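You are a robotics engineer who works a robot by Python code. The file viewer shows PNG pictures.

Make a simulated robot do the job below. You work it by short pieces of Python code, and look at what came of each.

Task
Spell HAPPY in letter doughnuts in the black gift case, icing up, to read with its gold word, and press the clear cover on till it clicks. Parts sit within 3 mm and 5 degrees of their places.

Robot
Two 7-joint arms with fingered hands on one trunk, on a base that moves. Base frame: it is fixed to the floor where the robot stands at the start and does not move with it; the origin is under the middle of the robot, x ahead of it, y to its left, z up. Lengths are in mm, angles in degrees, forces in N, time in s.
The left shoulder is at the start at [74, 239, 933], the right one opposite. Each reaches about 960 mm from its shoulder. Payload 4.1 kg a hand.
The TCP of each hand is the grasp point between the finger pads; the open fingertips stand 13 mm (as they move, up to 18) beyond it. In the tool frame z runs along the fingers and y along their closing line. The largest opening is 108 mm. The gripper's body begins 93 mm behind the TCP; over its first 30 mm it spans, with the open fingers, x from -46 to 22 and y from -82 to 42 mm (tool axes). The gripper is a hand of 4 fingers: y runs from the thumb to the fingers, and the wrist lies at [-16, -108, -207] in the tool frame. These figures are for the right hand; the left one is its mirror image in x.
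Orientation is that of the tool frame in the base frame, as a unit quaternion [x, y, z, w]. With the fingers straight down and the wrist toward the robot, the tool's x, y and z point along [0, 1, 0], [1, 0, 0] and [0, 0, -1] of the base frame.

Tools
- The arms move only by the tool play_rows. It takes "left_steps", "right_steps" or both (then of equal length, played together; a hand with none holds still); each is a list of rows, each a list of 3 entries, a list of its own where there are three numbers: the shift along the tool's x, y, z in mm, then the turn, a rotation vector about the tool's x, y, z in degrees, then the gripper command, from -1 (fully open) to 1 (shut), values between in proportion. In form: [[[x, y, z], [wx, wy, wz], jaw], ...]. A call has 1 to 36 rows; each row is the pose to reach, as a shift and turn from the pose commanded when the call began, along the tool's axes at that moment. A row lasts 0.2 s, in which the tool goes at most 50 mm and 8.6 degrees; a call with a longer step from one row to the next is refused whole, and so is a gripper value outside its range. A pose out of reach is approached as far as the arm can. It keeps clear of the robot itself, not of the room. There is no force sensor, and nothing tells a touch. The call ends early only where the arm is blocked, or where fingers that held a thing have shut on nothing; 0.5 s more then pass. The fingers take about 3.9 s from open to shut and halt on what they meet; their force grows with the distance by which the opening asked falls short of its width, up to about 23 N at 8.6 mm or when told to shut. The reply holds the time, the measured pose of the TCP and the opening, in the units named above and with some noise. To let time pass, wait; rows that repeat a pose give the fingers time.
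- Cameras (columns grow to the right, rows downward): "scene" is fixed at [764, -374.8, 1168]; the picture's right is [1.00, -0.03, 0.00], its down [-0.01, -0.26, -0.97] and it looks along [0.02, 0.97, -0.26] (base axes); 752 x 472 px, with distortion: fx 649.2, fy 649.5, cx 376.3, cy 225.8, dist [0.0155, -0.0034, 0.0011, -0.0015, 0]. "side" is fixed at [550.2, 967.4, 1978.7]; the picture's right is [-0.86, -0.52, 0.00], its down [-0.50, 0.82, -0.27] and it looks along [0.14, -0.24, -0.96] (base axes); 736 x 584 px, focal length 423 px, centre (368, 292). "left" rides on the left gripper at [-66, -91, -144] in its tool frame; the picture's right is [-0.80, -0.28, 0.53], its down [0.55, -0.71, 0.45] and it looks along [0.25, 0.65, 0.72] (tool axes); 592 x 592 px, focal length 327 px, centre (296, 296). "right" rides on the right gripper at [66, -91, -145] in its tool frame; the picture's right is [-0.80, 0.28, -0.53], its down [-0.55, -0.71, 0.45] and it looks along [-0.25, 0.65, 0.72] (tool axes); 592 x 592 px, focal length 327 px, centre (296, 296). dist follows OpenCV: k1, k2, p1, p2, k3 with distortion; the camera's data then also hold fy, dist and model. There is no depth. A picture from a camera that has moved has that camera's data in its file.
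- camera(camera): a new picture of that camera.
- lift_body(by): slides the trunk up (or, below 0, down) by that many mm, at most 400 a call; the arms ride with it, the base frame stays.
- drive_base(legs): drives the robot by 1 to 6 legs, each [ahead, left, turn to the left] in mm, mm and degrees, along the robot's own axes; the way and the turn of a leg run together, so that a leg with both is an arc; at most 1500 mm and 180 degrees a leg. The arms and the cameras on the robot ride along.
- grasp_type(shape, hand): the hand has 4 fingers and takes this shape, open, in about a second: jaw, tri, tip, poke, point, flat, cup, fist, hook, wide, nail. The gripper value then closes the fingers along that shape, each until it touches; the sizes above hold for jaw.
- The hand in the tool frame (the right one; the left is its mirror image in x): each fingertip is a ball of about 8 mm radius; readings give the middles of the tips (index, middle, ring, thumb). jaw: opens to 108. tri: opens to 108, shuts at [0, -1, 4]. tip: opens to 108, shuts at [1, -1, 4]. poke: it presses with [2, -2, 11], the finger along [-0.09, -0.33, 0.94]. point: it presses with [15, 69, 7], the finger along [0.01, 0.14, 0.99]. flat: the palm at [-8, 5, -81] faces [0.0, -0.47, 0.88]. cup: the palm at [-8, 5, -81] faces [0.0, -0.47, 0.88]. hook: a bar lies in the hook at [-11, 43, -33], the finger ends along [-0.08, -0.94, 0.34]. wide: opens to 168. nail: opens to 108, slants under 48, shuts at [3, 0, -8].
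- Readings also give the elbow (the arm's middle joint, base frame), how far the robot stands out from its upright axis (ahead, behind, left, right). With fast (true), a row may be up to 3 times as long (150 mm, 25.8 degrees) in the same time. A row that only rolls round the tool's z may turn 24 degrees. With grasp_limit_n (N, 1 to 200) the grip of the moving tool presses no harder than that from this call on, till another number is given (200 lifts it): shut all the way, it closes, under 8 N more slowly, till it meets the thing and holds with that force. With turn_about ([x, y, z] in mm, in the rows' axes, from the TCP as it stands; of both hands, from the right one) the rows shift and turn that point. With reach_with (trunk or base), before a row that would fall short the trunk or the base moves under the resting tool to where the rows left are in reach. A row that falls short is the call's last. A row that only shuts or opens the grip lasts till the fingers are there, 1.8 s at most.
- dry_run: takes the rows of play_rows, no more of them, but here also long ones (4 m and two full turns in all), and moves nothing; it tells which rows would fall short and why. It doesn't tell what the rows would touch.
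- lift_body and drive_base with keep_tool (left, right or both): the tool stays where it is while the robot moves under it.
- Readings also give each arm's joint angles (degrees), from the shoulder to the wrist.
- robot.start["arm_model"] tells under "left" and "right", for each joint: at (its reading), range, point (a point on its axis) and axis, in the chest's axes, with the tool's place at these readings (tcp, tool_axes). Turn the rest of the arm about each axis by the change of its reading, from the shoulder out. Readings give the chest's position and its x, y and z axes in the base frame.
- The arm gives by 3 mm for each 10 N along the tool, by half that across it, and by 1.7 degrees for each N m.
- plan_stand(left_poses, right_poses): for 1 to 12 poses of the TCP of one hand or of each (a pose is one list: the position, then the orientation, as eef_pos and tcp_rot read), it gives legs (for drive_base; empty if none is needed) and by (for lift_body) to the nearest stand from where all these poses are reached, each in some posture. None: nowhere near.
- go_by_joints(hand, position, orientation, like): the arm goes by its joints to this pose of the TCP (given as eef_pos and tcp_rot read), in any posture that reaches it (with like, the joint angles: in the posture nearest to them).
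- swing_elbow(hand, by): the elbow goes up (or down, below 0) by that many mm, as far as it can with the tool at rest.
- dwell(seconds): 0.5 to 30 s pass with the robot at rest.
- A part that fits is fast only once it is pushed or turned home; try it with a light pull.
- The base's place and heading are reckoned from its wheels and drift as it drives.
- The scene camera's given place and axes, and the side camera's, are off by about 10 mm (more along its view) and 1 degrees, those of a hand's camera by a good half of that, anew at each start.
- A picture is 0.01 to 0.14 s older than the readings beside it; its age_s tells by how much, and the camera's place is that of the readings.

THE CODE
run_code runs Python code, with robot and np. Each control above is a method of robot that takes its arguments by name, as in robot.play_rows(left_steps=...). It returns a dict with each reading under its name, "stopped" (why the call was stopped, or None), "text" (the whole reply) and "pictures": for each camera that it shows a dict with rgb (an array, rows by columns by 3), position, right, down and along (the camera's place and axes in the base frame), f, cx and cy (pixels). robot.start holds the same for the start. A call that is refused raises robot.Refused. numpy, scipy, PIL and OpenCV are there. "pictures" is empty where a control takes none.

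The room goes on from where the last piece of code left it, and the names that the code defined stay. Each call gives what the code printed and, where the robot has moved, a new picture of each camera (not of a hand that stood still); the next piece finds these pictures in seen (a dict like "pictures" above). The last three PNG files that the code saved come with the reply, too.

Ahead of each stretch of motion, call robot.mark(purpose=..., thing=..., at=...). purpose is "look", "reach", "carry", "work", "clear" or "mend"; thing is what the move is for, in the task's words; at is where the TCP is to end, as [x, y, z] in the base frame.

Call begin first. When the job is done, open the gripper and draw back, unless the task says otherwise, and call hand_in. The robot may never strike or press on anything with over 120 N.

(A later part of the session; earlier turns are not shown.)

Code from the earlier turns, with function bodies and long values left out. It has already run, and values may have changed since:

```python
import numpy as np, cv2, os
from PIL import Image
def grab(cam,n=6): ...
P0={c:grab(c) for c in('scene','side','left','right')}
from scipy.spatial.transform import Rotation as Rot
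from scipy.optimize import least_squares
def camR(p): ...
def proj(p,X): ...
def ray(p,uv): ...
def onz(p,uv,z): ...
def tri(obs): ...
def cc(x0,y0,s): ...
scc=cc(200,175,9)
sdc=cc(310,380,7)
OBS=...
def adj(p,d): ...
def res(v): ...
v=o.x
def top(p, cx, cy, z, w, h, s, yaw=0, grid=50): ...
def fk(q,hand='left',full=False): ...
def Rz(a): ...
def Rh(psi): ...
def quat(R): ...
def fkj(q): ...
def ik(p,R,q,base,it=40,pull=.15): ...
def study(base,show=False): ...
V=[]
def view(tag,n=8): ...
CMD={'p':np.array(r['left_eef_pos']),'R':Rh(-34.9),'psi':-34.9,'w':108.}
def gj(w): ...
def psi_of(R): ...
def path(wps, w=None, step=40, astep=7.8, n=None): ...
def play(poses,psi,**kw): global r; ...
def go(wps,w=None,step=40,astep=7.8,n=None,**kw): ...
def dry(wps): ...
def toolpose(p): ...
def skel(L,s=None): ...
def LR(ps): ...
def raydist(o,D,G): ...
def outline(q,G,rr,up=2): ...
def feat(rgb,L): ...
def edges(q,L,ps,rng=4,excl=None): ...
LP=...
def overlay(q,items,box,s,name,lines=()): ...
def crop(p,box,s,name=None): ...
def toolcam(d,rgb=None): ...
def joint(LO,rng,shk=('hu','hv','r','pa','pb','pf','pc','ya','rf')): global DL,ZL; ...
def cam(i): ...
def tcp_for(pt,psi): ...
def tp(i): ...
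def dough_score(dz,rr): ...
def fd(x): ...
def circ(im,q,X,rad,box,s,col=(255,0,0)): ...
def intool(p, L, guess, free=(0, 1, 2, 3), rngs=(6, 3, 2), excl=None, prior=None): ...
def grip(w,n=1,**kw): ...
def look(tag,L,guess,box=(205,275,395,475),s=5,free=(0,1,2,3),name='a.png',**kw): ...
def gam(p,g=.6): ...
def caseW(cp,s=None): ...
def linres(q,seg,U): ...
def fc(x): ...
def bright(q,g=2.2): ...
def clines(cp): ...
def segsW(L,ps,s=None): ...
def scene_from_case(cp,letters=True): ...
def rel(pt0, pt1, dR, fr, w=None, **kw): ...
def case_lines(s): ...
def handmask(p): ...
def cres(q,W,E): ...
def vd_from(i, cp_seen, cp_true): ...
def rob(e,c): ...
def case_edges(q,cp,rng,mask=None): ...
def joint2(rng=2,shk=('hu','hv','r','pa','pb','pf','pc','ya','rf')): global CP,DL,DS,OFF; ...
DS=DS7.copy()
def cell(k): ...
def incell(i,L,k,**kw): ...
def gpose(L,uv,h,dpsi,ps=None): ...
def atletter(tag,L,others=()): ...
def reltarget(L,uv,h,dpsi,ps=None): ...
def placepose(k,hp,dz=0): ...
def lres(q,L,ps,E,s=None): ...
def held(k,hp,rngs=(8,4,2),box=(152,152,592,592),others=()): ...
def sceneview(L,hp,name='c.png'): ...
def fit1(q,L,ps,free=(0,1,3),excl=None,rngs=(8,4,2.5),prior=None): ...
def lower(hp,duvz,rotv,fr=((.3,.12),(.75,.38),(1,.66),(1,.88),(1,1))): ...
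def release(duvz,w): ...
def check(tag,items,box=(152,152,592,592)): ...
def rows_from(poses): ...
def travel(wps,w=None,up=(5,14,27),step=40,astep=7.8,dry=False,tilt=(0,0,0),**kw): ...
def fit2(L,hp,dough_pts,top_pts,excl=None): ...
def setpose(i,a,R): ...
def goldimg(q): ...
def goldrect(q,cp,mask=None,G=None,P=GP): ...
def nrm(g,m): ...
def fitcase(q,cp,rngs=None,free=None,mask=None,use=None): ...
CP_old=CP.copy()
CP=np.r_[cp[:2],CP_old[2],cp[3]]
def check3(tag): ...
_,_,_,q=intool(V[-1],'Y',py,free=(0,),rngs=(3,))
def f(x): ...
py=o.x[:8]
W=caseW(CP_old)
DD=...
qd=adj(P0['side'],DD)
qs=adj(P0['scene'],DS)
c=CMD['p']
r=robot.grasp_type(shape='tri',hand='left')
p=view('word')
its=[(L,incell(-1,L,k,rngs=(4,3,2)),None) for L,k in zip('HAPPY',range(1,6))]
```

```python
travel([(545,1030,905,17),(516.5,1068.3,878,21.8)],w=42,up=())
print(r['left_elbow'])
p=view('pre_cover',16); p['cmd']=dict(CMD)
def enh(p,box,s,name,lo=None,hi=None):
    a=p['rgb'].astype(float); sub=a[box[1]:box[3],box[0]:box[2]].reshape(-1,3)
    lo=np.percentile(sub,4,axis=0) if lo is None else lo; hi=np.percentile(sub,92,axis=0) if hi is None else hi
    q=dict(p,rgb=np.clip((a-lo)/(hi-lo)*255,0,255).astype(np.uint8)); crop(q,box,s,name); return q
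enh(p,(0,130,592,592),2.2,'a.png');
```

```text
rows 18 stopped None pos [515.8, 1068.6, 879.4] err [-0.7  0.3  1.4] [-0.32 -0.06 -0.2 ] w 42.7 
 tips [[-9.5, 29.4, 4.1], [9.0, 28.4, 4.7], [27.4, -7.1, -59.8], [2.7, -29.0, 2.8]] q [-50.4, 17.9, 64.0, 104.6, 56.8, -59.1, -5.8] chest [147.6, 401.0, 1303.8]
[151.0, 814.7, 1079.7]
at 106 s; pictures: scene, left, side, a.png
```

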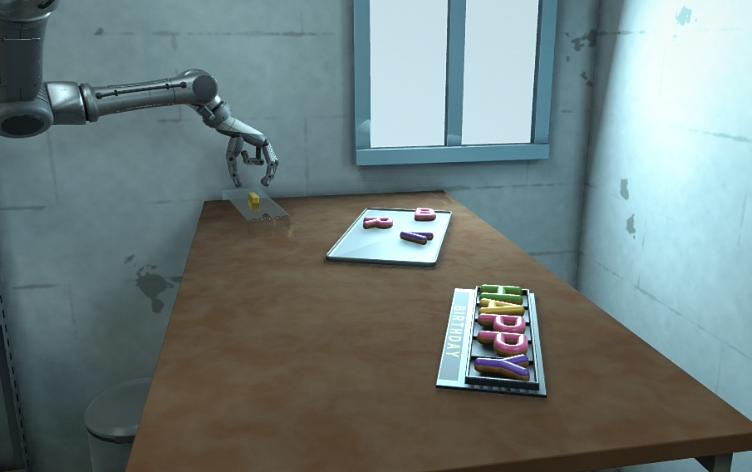

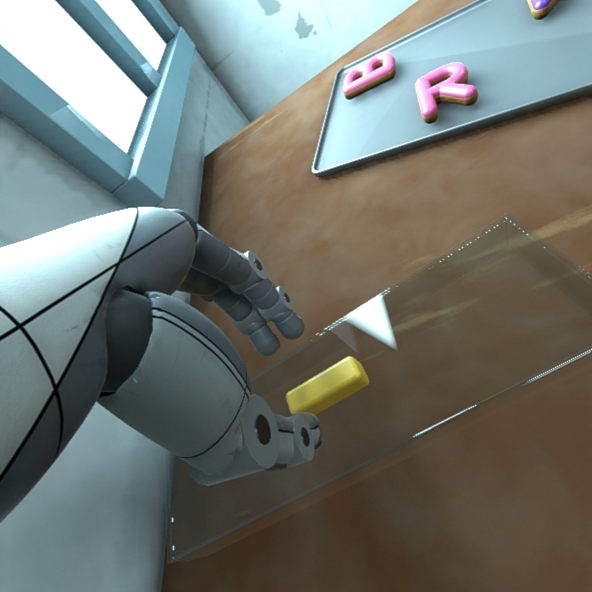

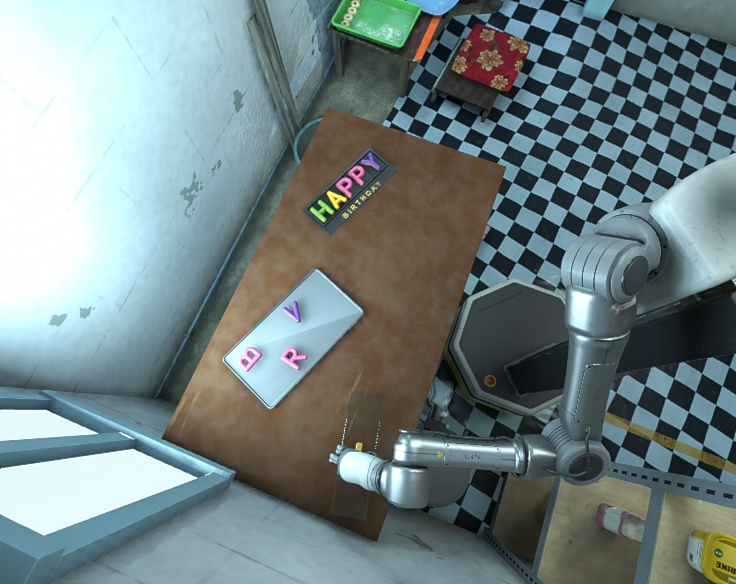

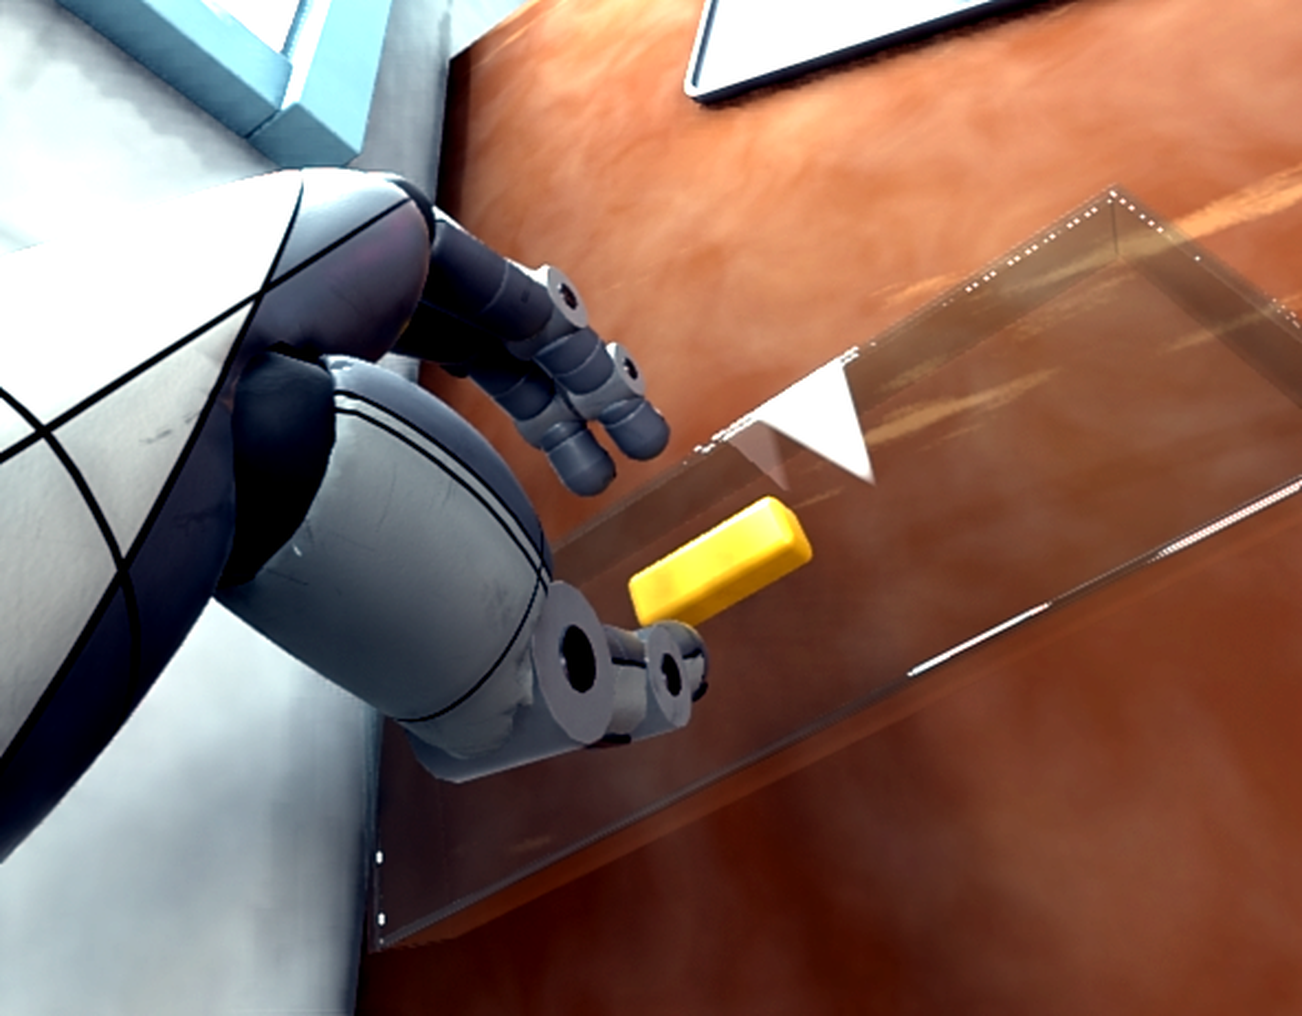

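```python
IC=len(V)-1
setpose(IC,CMD['p']+[-1.0,.5,1.0],tp(IC)[1]); print(toolpose(V[IC])[0])
print(fit1(cam(IC),'R',LP['R'],rngs=(6,4,2))[0]-LP['R'])
KS=dict(a=149.5,b=44.,h=31.,t=2.,ga=27.,gb=8.,gh=18.)
def cover_lines(s):
    L={}
    def rect(n,a,b,z):
        L[n+'N']=[(-a,-b,z),(a,-b,z)];L[n+'F']=[(-a,b,z),(a,b,z)];L[n+'L']=[(-a,-b,z),(-a,b,z)];L[n+'R']=[(a,-b,z),(a,b,z)]
    rect('t',s['a'],s['b'],0);rect('b',s['a'],s['b'],-s['h']);rect('i',s['a']-s['t'],s['b']-s['t'],-s['h']);rect('g',s['ga'],s['gb'],s['gh']);rect('f',s['ga'],s['gb'],0)
    return {k:np.array(x,float) for k,x in L.items()}
def coverW(kp,s=None):
    R=LR(kp); return {k:x@R.T+kp[:3] for k,x in cover_lines(s or KS).items()}
ca=cc(0,130,2.2)
KPT=[('tF',1,ca(1114,184)),('tN',0,ca(372,953)),('iF',1,ca(1119,261))]
KPL=[('tF',ca(553,543)),('tF',ca(860,345)),('tN',ca(1302,487)),('tN',ca(910,680)),('tR',ca(1302,318)),('iF',ca(560,585)),('iR',ca(1302,412)),('bN',ca(440,942)),('bN',ca(1302,515))]
def f(x):
    s=dict(KS,a=x[4],b=x[5],h=x[6]); W=coverW(x[:4],s); q=cam(IC)
    return np.concatenate([proj(q,W[n][e])-u for n,e,u in KPT]+[linres(q,W[n],u) for n,u in KPL]+[[(x[2]-x[6]-800.8)/1.5]])
o=least_squares(f,[514.6,1068.3,832.5,21.8,149.5,44,31]); print(o.x,o.fun); KP=o.x[:4]; KS.update(a=o.x[4],b=o.x[5],h=o.x[6])
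pe=enh(cam(IC),(400,190,592,460),5,None); a_=overlay(pe,[],(400,190,592,460),4,None); b_=overlay(pe,[],(400,190,592,460),4,None,coverW(KP).values()); Image.fromarray(np.hstack([a_,b_])).save('a.png')
pe=enh(cam(IC),(172,490,300,580),5,None); a_=overlay(pe,[],(160,490,300,580),6,None); b_=overlay(pe,[],(160,490,300,580),6,None,coverW(KP).values()); Image.fromarray(np.vstack([a_,b_])).save('b.png')
overlay(cam(IC),[],(270,335,390,435),8,'c.png',coverW(KP).values());
```

```text
[ 513.91 1069.71  879.76]
[ 0.94 -0.1   0.    1.3 ]
[ 517.16 1066.08  831.84   21.6   148.35   44.37   30.98] [ 0.15 -0.42 -0.54 -1.07 -0.15 -2.99  1.13  0.07  1.17 -0.21  2.43 -4.1  -1.13  0.01 -2.06  0.04]
at 106 s; pictures: a.png, b.png, c.png
```

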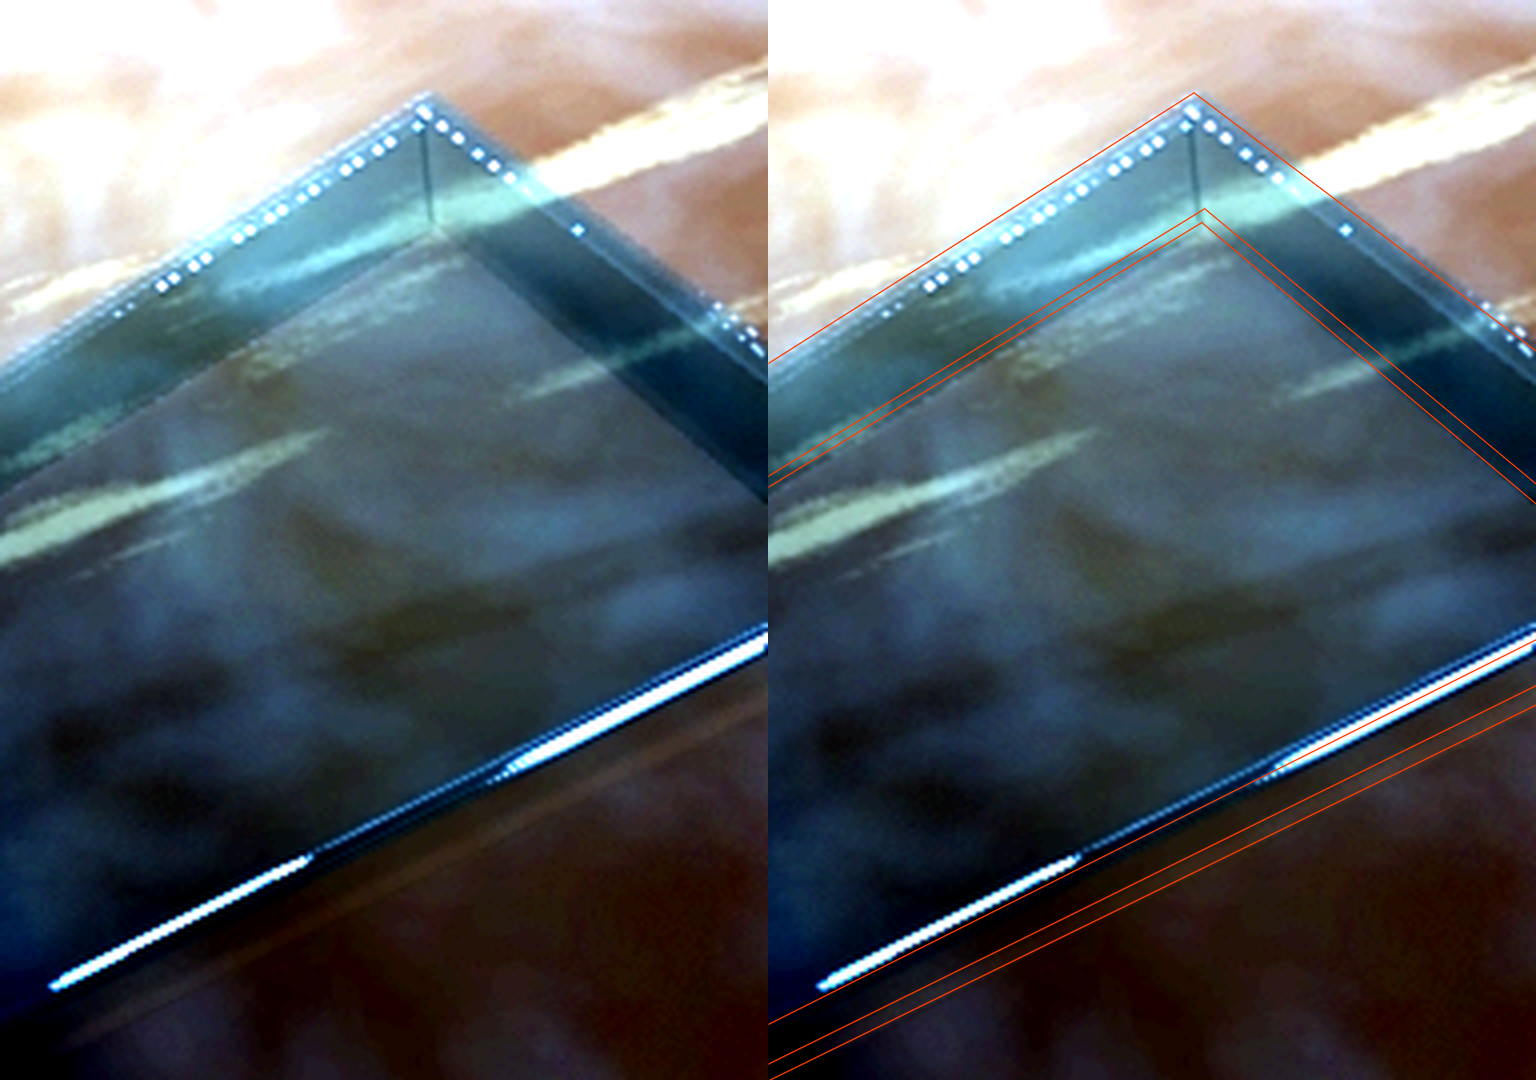

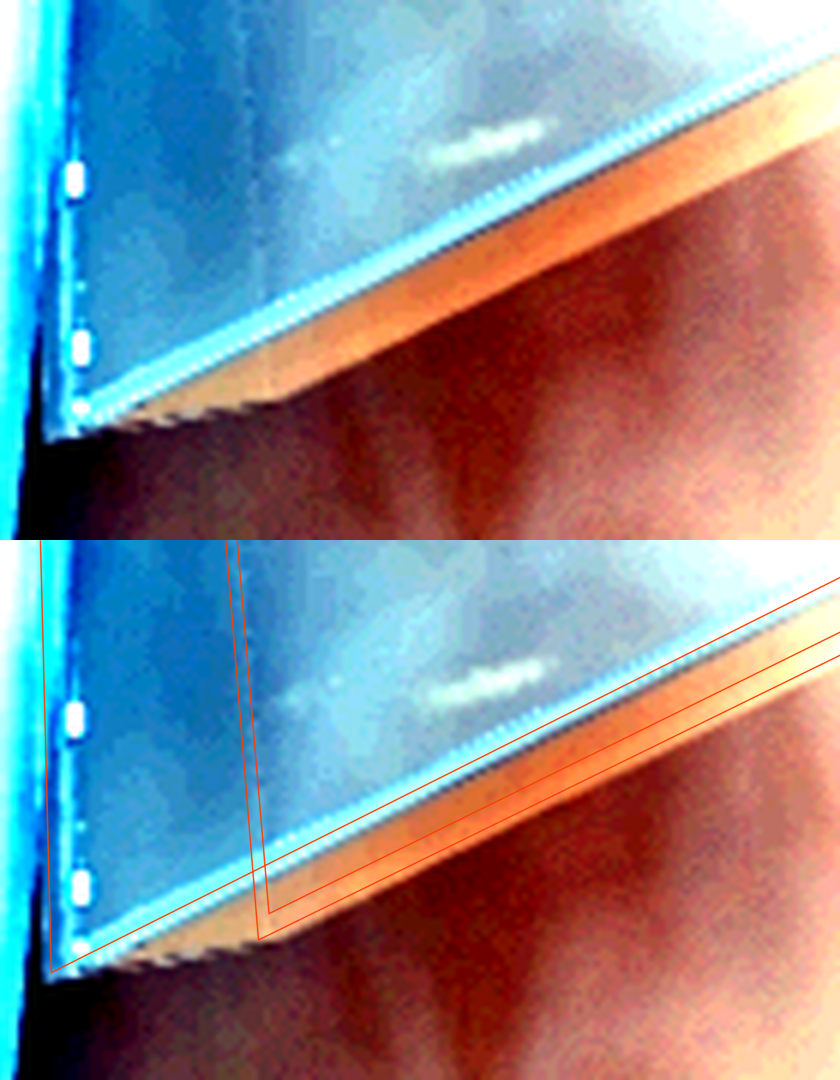

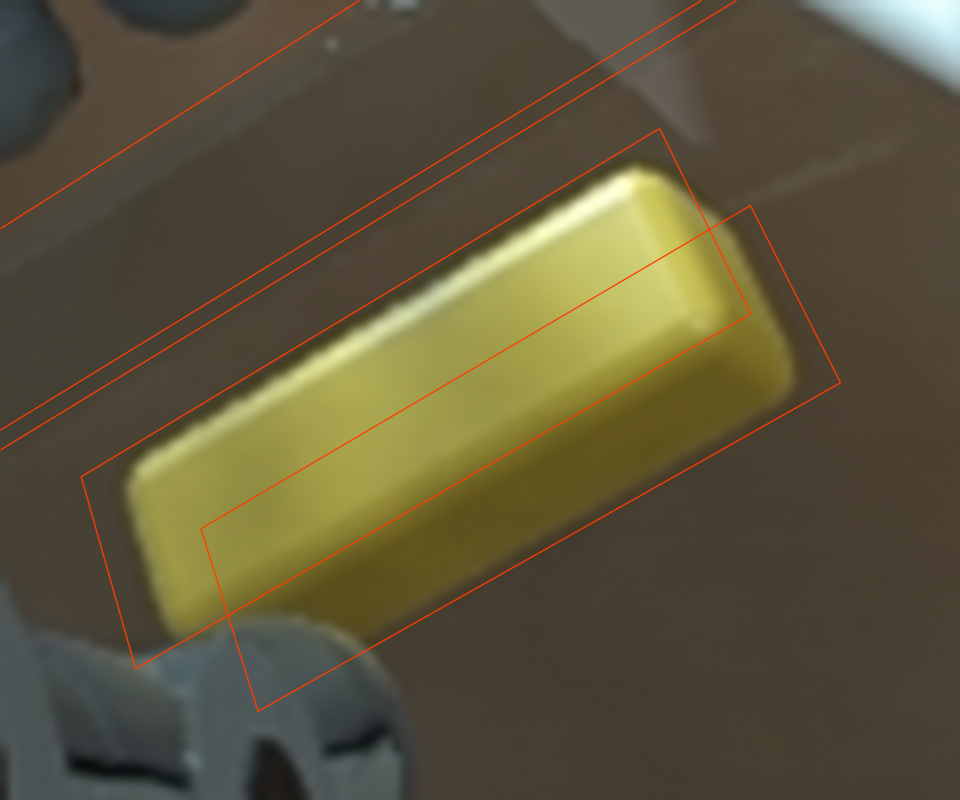

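```python
c1_=cc(400,190,4);c2_=cc(160,490,6);c3_=cc(270,335,8)
KPT=[('tF',1,c1_(430,92)),('tN',0,c2_(44,443)),('iF',1,c1_(433,230)),('bN',0,c2_(275,403))]
KPL=[('tF',c1_(0,366)),('tF',c3_(0,238)),('tR',c1_(768,345)),('iF',c1_(0,497)),('iR',c1_(768,502)),('tN',c1_(768,648)),('tN',c2_(840,52)),('bN',c1_(768,708)),('bN',c1_(90,1040)),('bN',c2_(840,128)),('iL',c2_(242,0))]
def f(x):
    s=dict(KS,a=x[6],b=x[7],h=x[8],t=x[9]); W=coverW(x[:6],s); q=cam(IC)
    return np.concatenate([proj(q,W[n][e])-u for n,e,u in KPT]+[linres(q,W[n],u) for n,u in KPL]+[[(x[2]-x[8]-800.8)/1.5,x[4]/.4,x[5]/.4,(x[9]-2)/1]])
o=least_squares(f,[514.6,1068.3,832.5,21.8,0,0,149.5,44,31,2]); print(o.x,o.fun); KP=o.x[:6]; KS.update(a=o.x[6],b=o.x[7],h=o.x[8],t=o.x[9],ga=25,gb=7)
overlay(cam(IC),[],(270,335,390,435),8,'c.png',coverW(KP).values())
a,R=tp(IC); d=KP[:3]+[0,0,10.8]-R@[0,-1.0,3.8]-a; dp=KP[3]-psi_of(R); print(d,dp)
assert np.linalg.norm(d[:2])<6 and abs(d[2]+32)<4
g=CMD['p']+d; go([(*g,CMD['psi']+dp)],step=12)
p=view('at_cover',12); p['cmd']=dict(CMD)
grip(0,1,grasp_limit_n=200)
p=view('grip_cover',12); p['cmd']=dict(CMD)
enh(V[-2],(150,130,592,592),2.4,'a.png'); enh(p,(150,130,592,592),2.4,'b.png');
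```

```text
[ 515.97 1065.05  833.8    21.73    0.28    0.02  147.41   43.85   33.      1.78] [-0.04 -0.03  0.78  0.26  1.16 -0.53 -0.76  0.62 -0.01  0.28  0.23  0.31  0.81  1.05  0.83 -0.62 -0.87  0.16 -0.39 -0.    0.7   0.04 -0.22]
[  1.4   -3.36 -30.61] 0.06955294030727899
rows 5 stopped None pos [517.8, 1064.2, 848.1] err [-0.1  -0.74  0.71] [-0.32 -0.06 -0.27] w 42.7 
 tips [[-9.5, 29.4, 4.1], [9.0, 28.4, 4.7], [27.4, -7.1, -59.8], [2.7, -29.0, 2.8]] q [-48.4, 16.9, 62.0, 101.9, 55.0, -56.4, -7.5] chest [147.8, 400.9, 1303.8]
rows 1 stopped None pos [515.4, 1064.8, 848.7] err [-2.5  -0.14  1.31] [-0.32 -0.06 -0.11] w 8.6 
 tips [[-8.8, 8.8, 3.5], [9.0, 11.0, 3.9], [27.0, -6.8, -65.0], [-0.3, -17.7, 3.7]] q [-48.4, 16.8, 62.0, 101.9, 55.0, -56.4, -7.4] chest [147.7, 400.8, 1303.8]
at 109 s; pictures: scene, left, side, c.png, a.png, b.png
```

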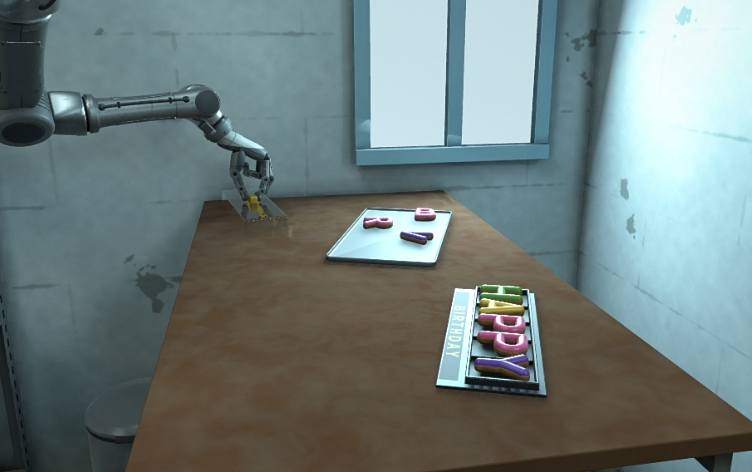

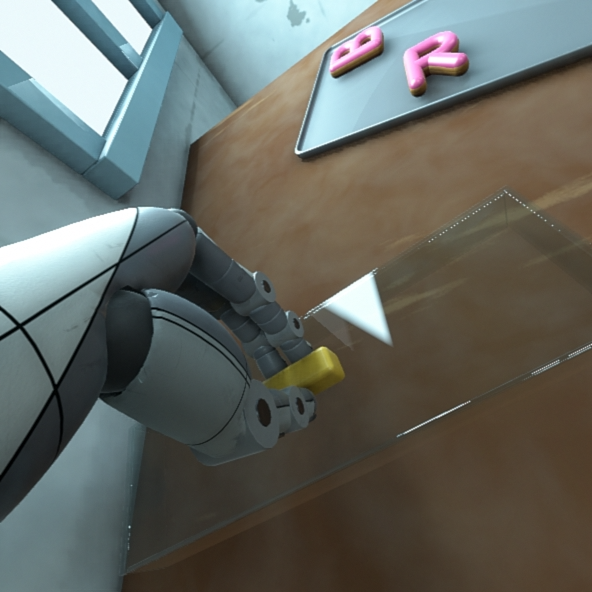

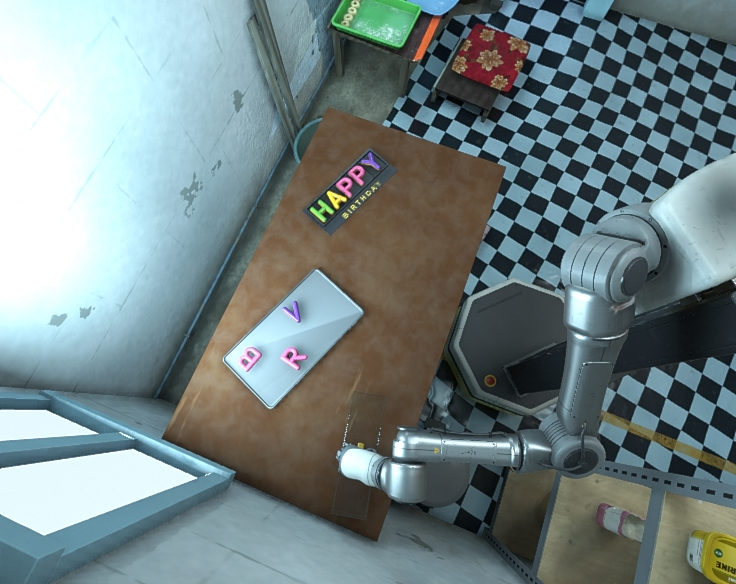

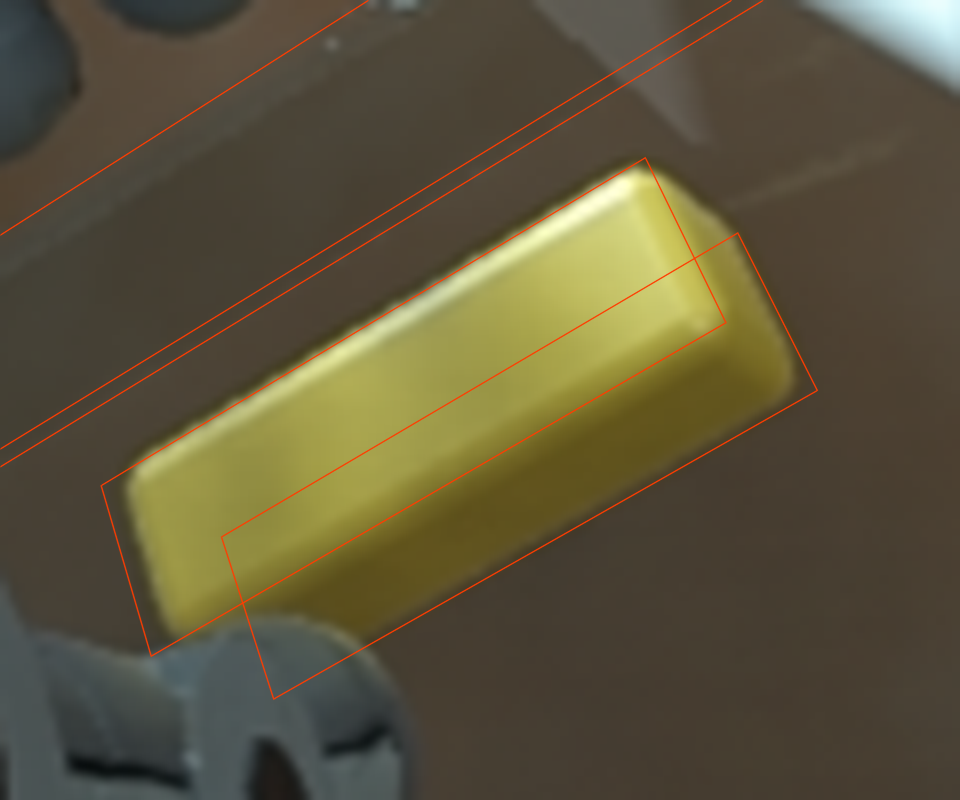

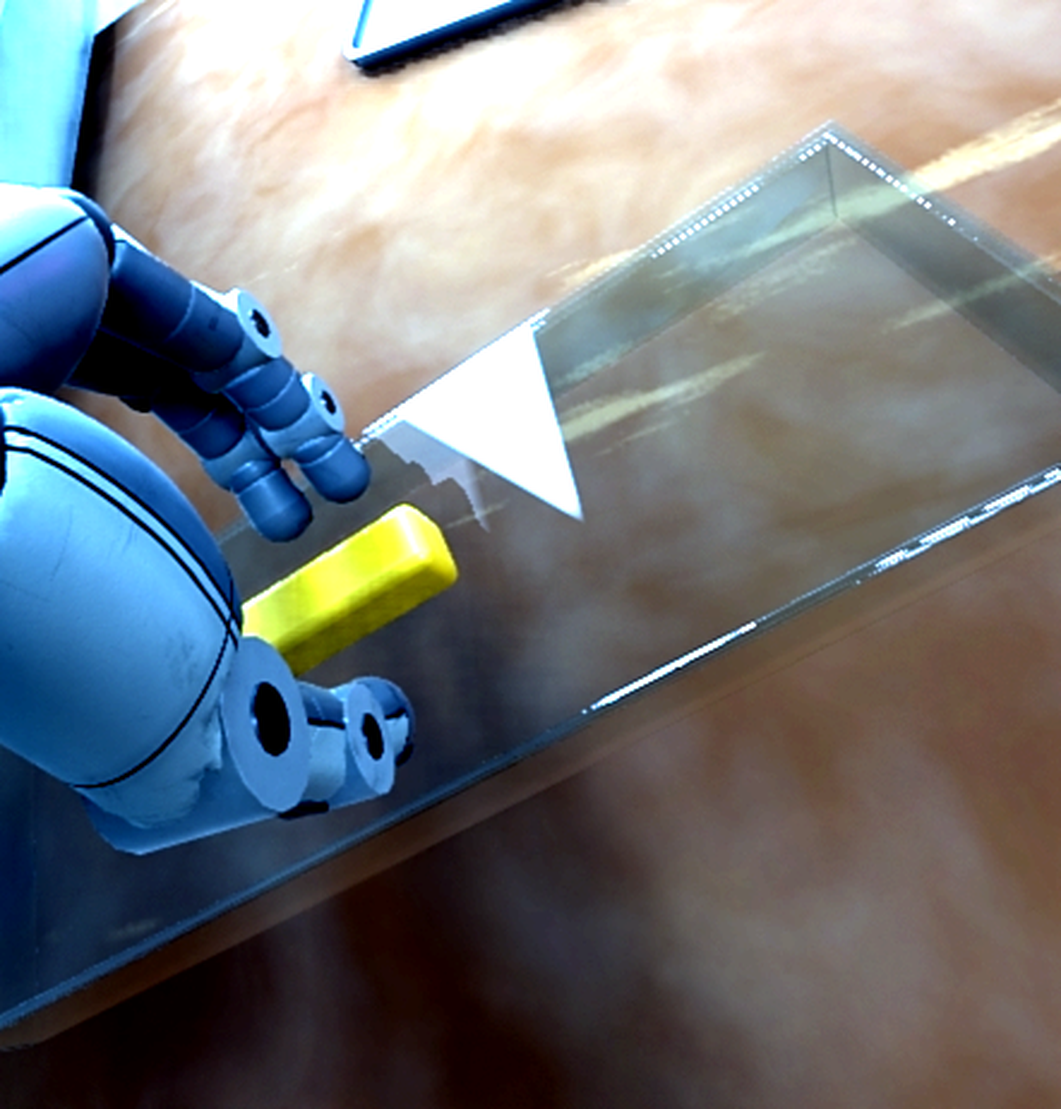

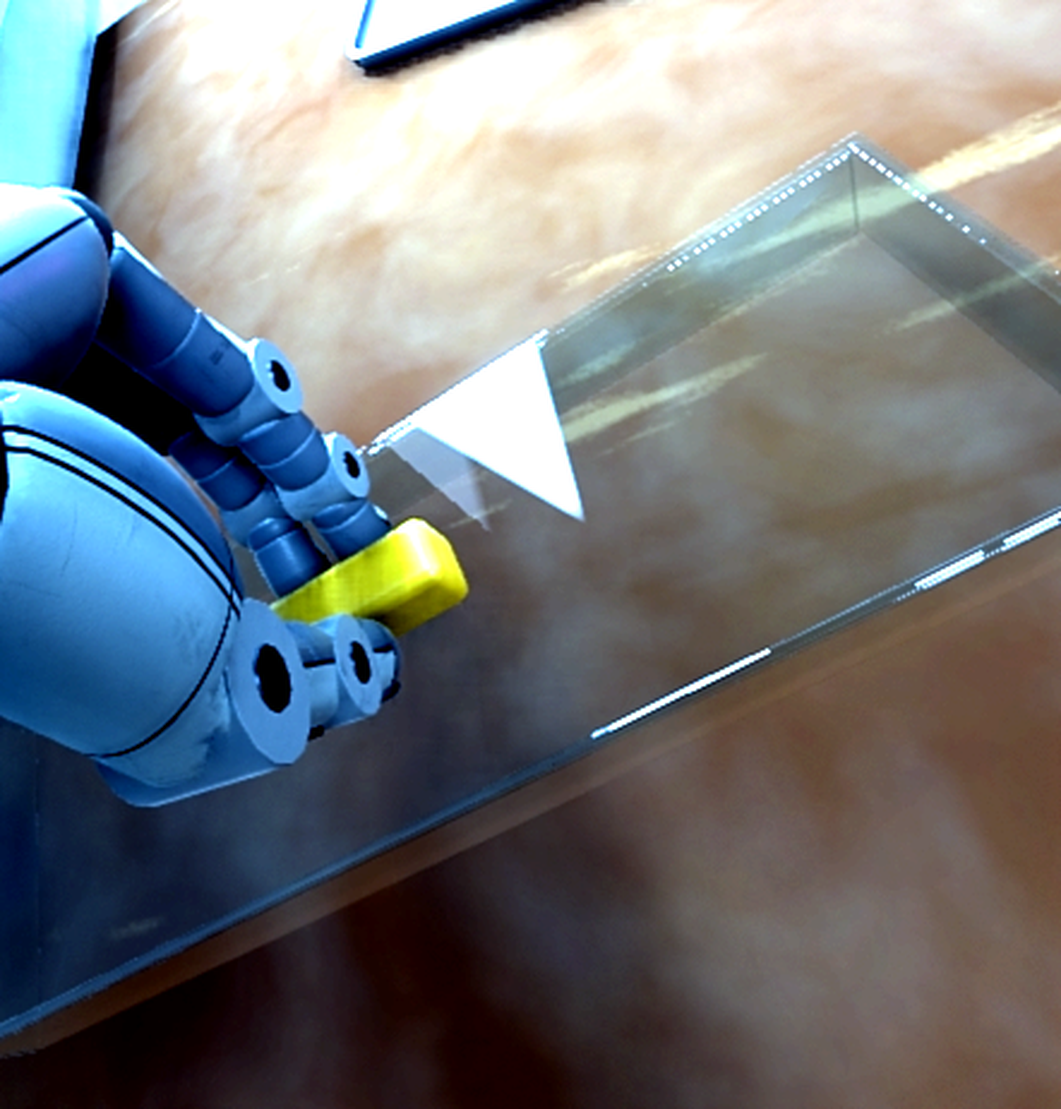

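```python
psi=CP[3]+1.4; g=CP[:3]+[0,0,47.6]+Rz(psi)@[4.0,0,0]-[-3,-.3,1.1]; print(g,psi)
robot.mark(purpose='carry',thing='clear cover',at=[float(x) for x in g])
c=CMD['p']; travel([(c[0]+18,c[1]-26,c[2]+58,CMD['psi']-1),(g[0]-32,g[1]+46,908,psi+2),(g[0],g[1],g[2]+36,psi)],up=(3,12,28),step=38)
p=view('over_case',16); p['cmd']=dict(CMD)
crop(bright(p,1.6),(100,130,592,592),2.4,'a.png')
scv=grab('scene',16); crop(scv,(420,225,570,405),6.5,'b.png')
```

```text
[954.91 420.98 852.37] -10.296708127654451
rows 26 stopped None pos [954.1, 421.6, 890.3] err [-0.81  0.62  1.93] [-0.4   0.12 -0.09] w 8.0 
 tips [[-8.8, 8.8, 3.5], [10.1, 9.8, 4.7], [27.1, -4.6, -70.8], [-0.3, -17.7, 3.7]] q [18.6, 24.3, 4.3, 93.1, 8.1, -78.8, 26.0] chest [151.4, 399.7, 1302.3]
at 115 s; pictures: scene, left, side, a.png, b.png
```

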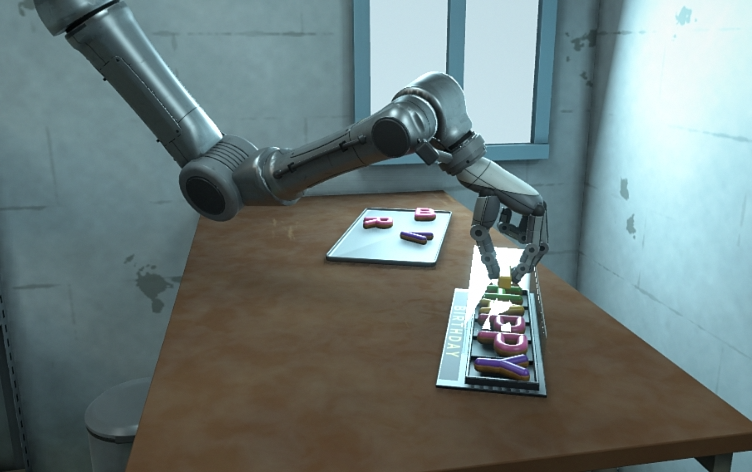

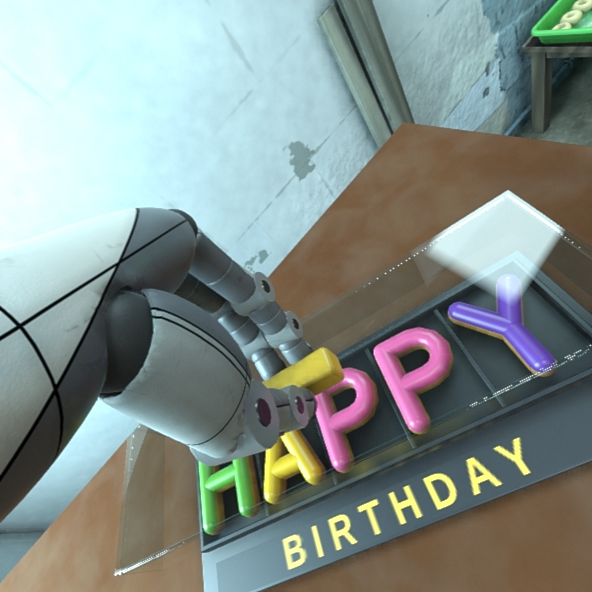

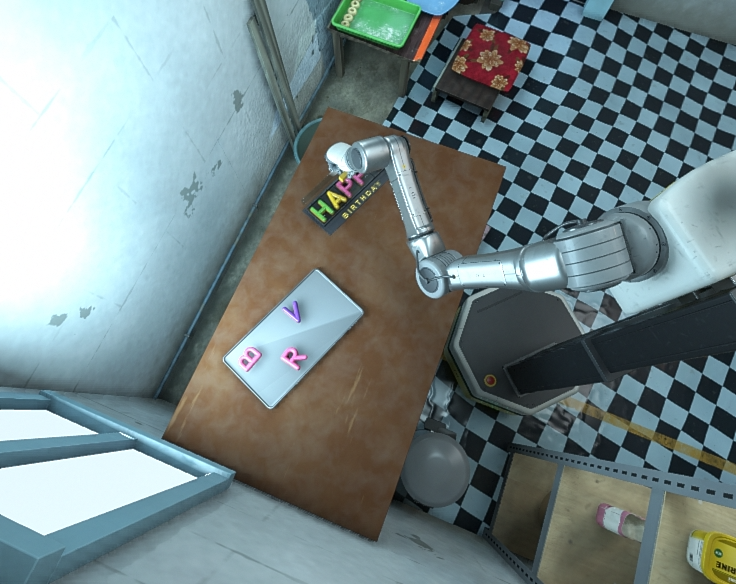

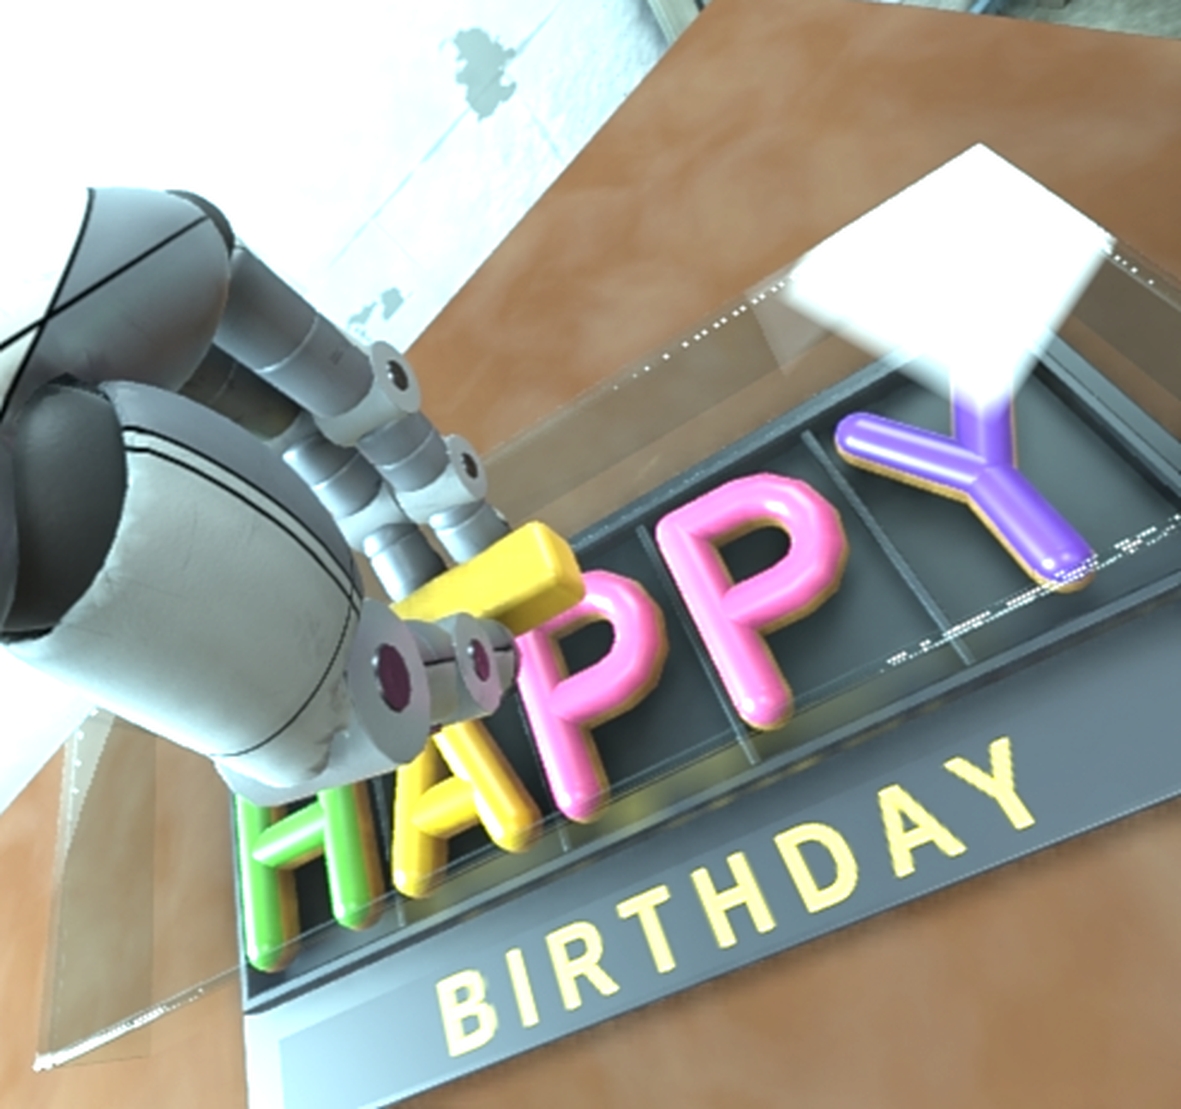

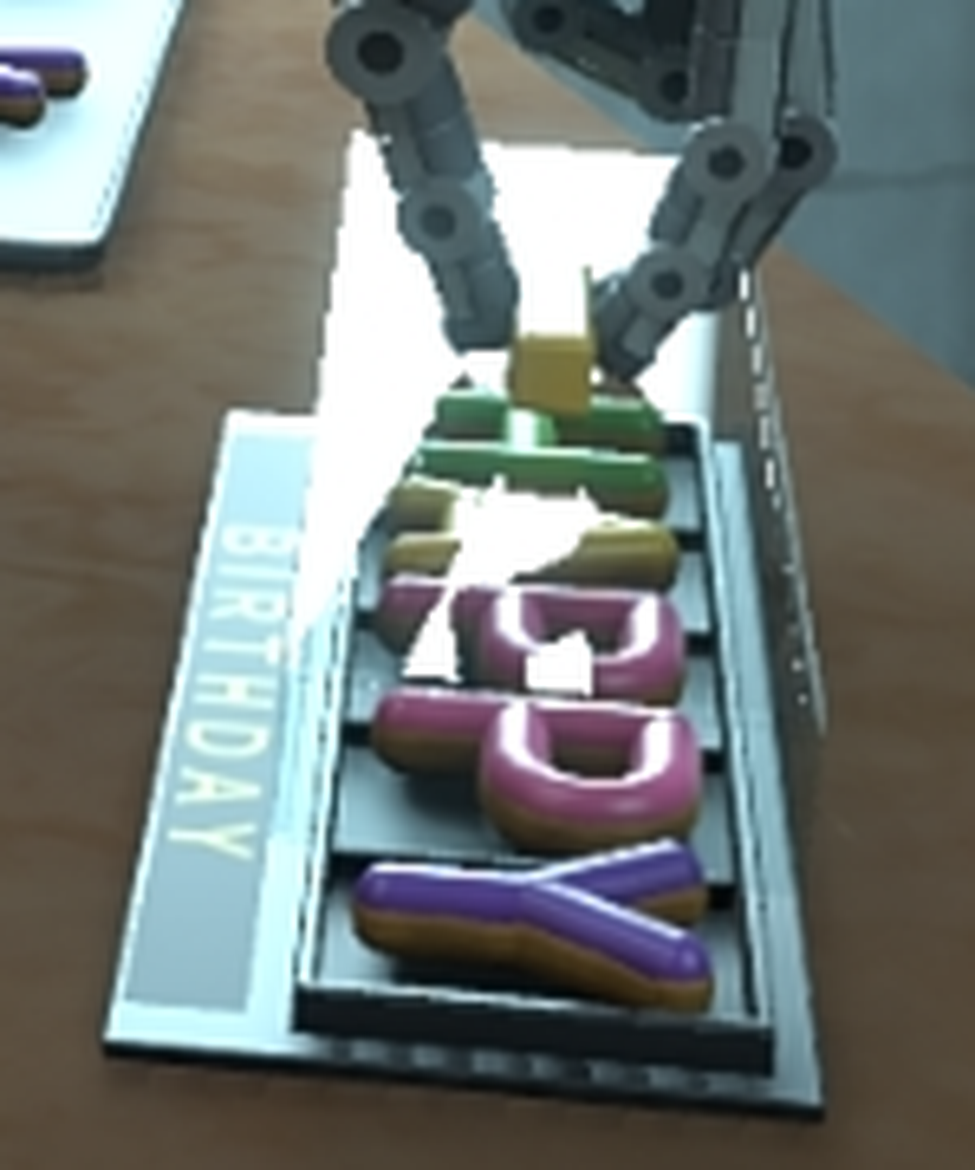

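```python
cp,E,e=fitcase(cam(-1),CP); print(cp-CP,len(E),e); vd_from(-1,cp,CP); print(tp(-1)[0]-CMD['p'])
# tie the scene camera to the case as it now stands
cb=cc(420,225,6.5); W=caseW(CP)
SP2=[('plN',0,cb(226,410)),('plN',1,cb(105,1039)),('plF',1,cb(824,1101)),('plF',0,cb(741,444)),('otN',1,cb(297,986)),('otF',1,cb(772,1026))]
o=least_squares(lambda d:np.concatenate([(proj(adj(scv,d),W[n][e])-u)/.3 for n,e,u in SP2]+[(d-DS)/[2,2,3,.1,.1,.1]]),DS); print(o.x-DS,o.fun*.3,[proj(adj(scv,DS),W[n][e])-u for n,e,u in SP2]); DS2=o.x
ca=cc(100,130,2.4)
HPT=[('tF',1,ca(980,143.5)),('tN',0,ca(33,1072)),('bN',0,ca(150,1056))]
HPL=[('tF',ca(790,269)),('tF',ca(490,450)),('tR',ca(1115,239)),('tL',ca(66,742)),('iL',ca(155,740)),('iL',ca(150,980)),('iF',ca(520,508)),('iF',ca(790,358)),('iR',ca(1075,315)),('iR',ca(1181,400)),('tN',ca(900,668)),('tN',ca(1181,522))]
SPT=[('tN',0,cb(355,131)),('tF',1,cb(826,728))]; SPL=[('tL',cb(670,159)),('tN',cb(291,650)),('tF',cb(752,265))]
def fitcover(HPT,HPL,SPT,SPL,x0,size=True):
    q=cam(-1); qs=adj(scv,DS2)
    def f(x):
        s=dict(KS,a=x[6],b=x[7],h=x[8],t=x[9]); W=coverW(x[:6],s)
        return np.concatenate([proj(q,W[n][e])-u for n,e,u in HPT]+[linres(q,W[n],u) for n,u in HPL]+[2*(proj(qs,W[n][e])-u) for n,e,u in SPT]+[2*linres(qs,W[n],u) for n,u in SPL]+[(x[6:]-[KS[k] for k in 'abht'])/(1 if size else .01)])
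    o=least_squares(f,np.r_[x0,[KS[k] for k in 'abht']]); kp=o.x[:6]; s=dict(KS,**dict(zip('abht',o.x[6:])))
    print(o.x,'\n',o.fun); rep(kp,s); return kp,s
def rep(kp,s=None):
    s=s or KS; W=coverW(kp,s); B=np.vstack([W['iN'],W['iF']]); B=(B-CP[:3])@LR(CP)
    print('rim mid',B.mean(0),'rot',Rot.from_matrix(LR(CP).T@LR(kp)).as_rotvec(degrees=True),'\n',B)
kp,ks=fitcover(HPT,HPL,SPT,SPL,np.r_[CP[:3]+[0,0,69],CP[3],0,0])
def showcover(kp,s=None):
    Ls=[x for k,x in coverW(kp,s).items() if k[0] in 'tbi']; q=bright(cam(-1),1.7)
    for box,sc_,nm in(((420,180,592,430),4,'a.png'),((100,410,260,592),4.5,'b.png')):
        Image.fromarray(np.hstack([overlay(q,[],box,sc_,None),overlay(q,[],box,sc_,None,Ls)])).save(nm)
    qs=adj(scv,DS2); box=(450,235,560,405); Image.fromarray(np.hstack([overlay(qs,[],box,6.5,None),overlay(qs,[],box,6.5,None,Ls)])).save('c.png')
showcover(kp,ks)
```

```text
[ 1.45  0.15 -0.39 -0.08] 132 0.2596420308397127
[-2.08 -0.01  1.27]
[-1.32  0.7   0.7   0.03  0.06  0.05] [ 0.35  0.16  0.11 -0.63 -0.08 -0.46 -0.08 -0.29 -0.41  0.53  0.15  0.67 -0.2   0.11  0.07  0.08  0.19  0.14] [array([0.12, 0.32]), array([-0.54, -0.43]), array([-0.86, -0.13]), array([-0.36, -0.05]), array([-1.08,  0.77]), array([-0.6 ,  0.99])]
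[948.33 421.07 874.78 -11.37  -1.45   1.19 147.1   44.19  33.05   0.71] 
 [ 0.02  1.05  1.19 -0.42 -0.87  0.12  1.85  0.13  0.27  0.53  0.66 -0.29 -3.04  0.24 -0.56 -0.4   2.65 -2.11 -1.01  0.74  0.16 -0.05  0.95 -0.23  0.77 -0.32
  0.34  0.05 -1.08]
rim mid [-0.44 -0.43 35.88] rot [-1.46  1.19  0.32] 
 [[-146.54  -44.69   40.03]
 [ 146.18  -43.11   33.94]
 [-147.05   42.25   37.83]
 [ 145.66   43.83   31.74]]
at 115 s; pictures: a.png, b.png, c.png
```

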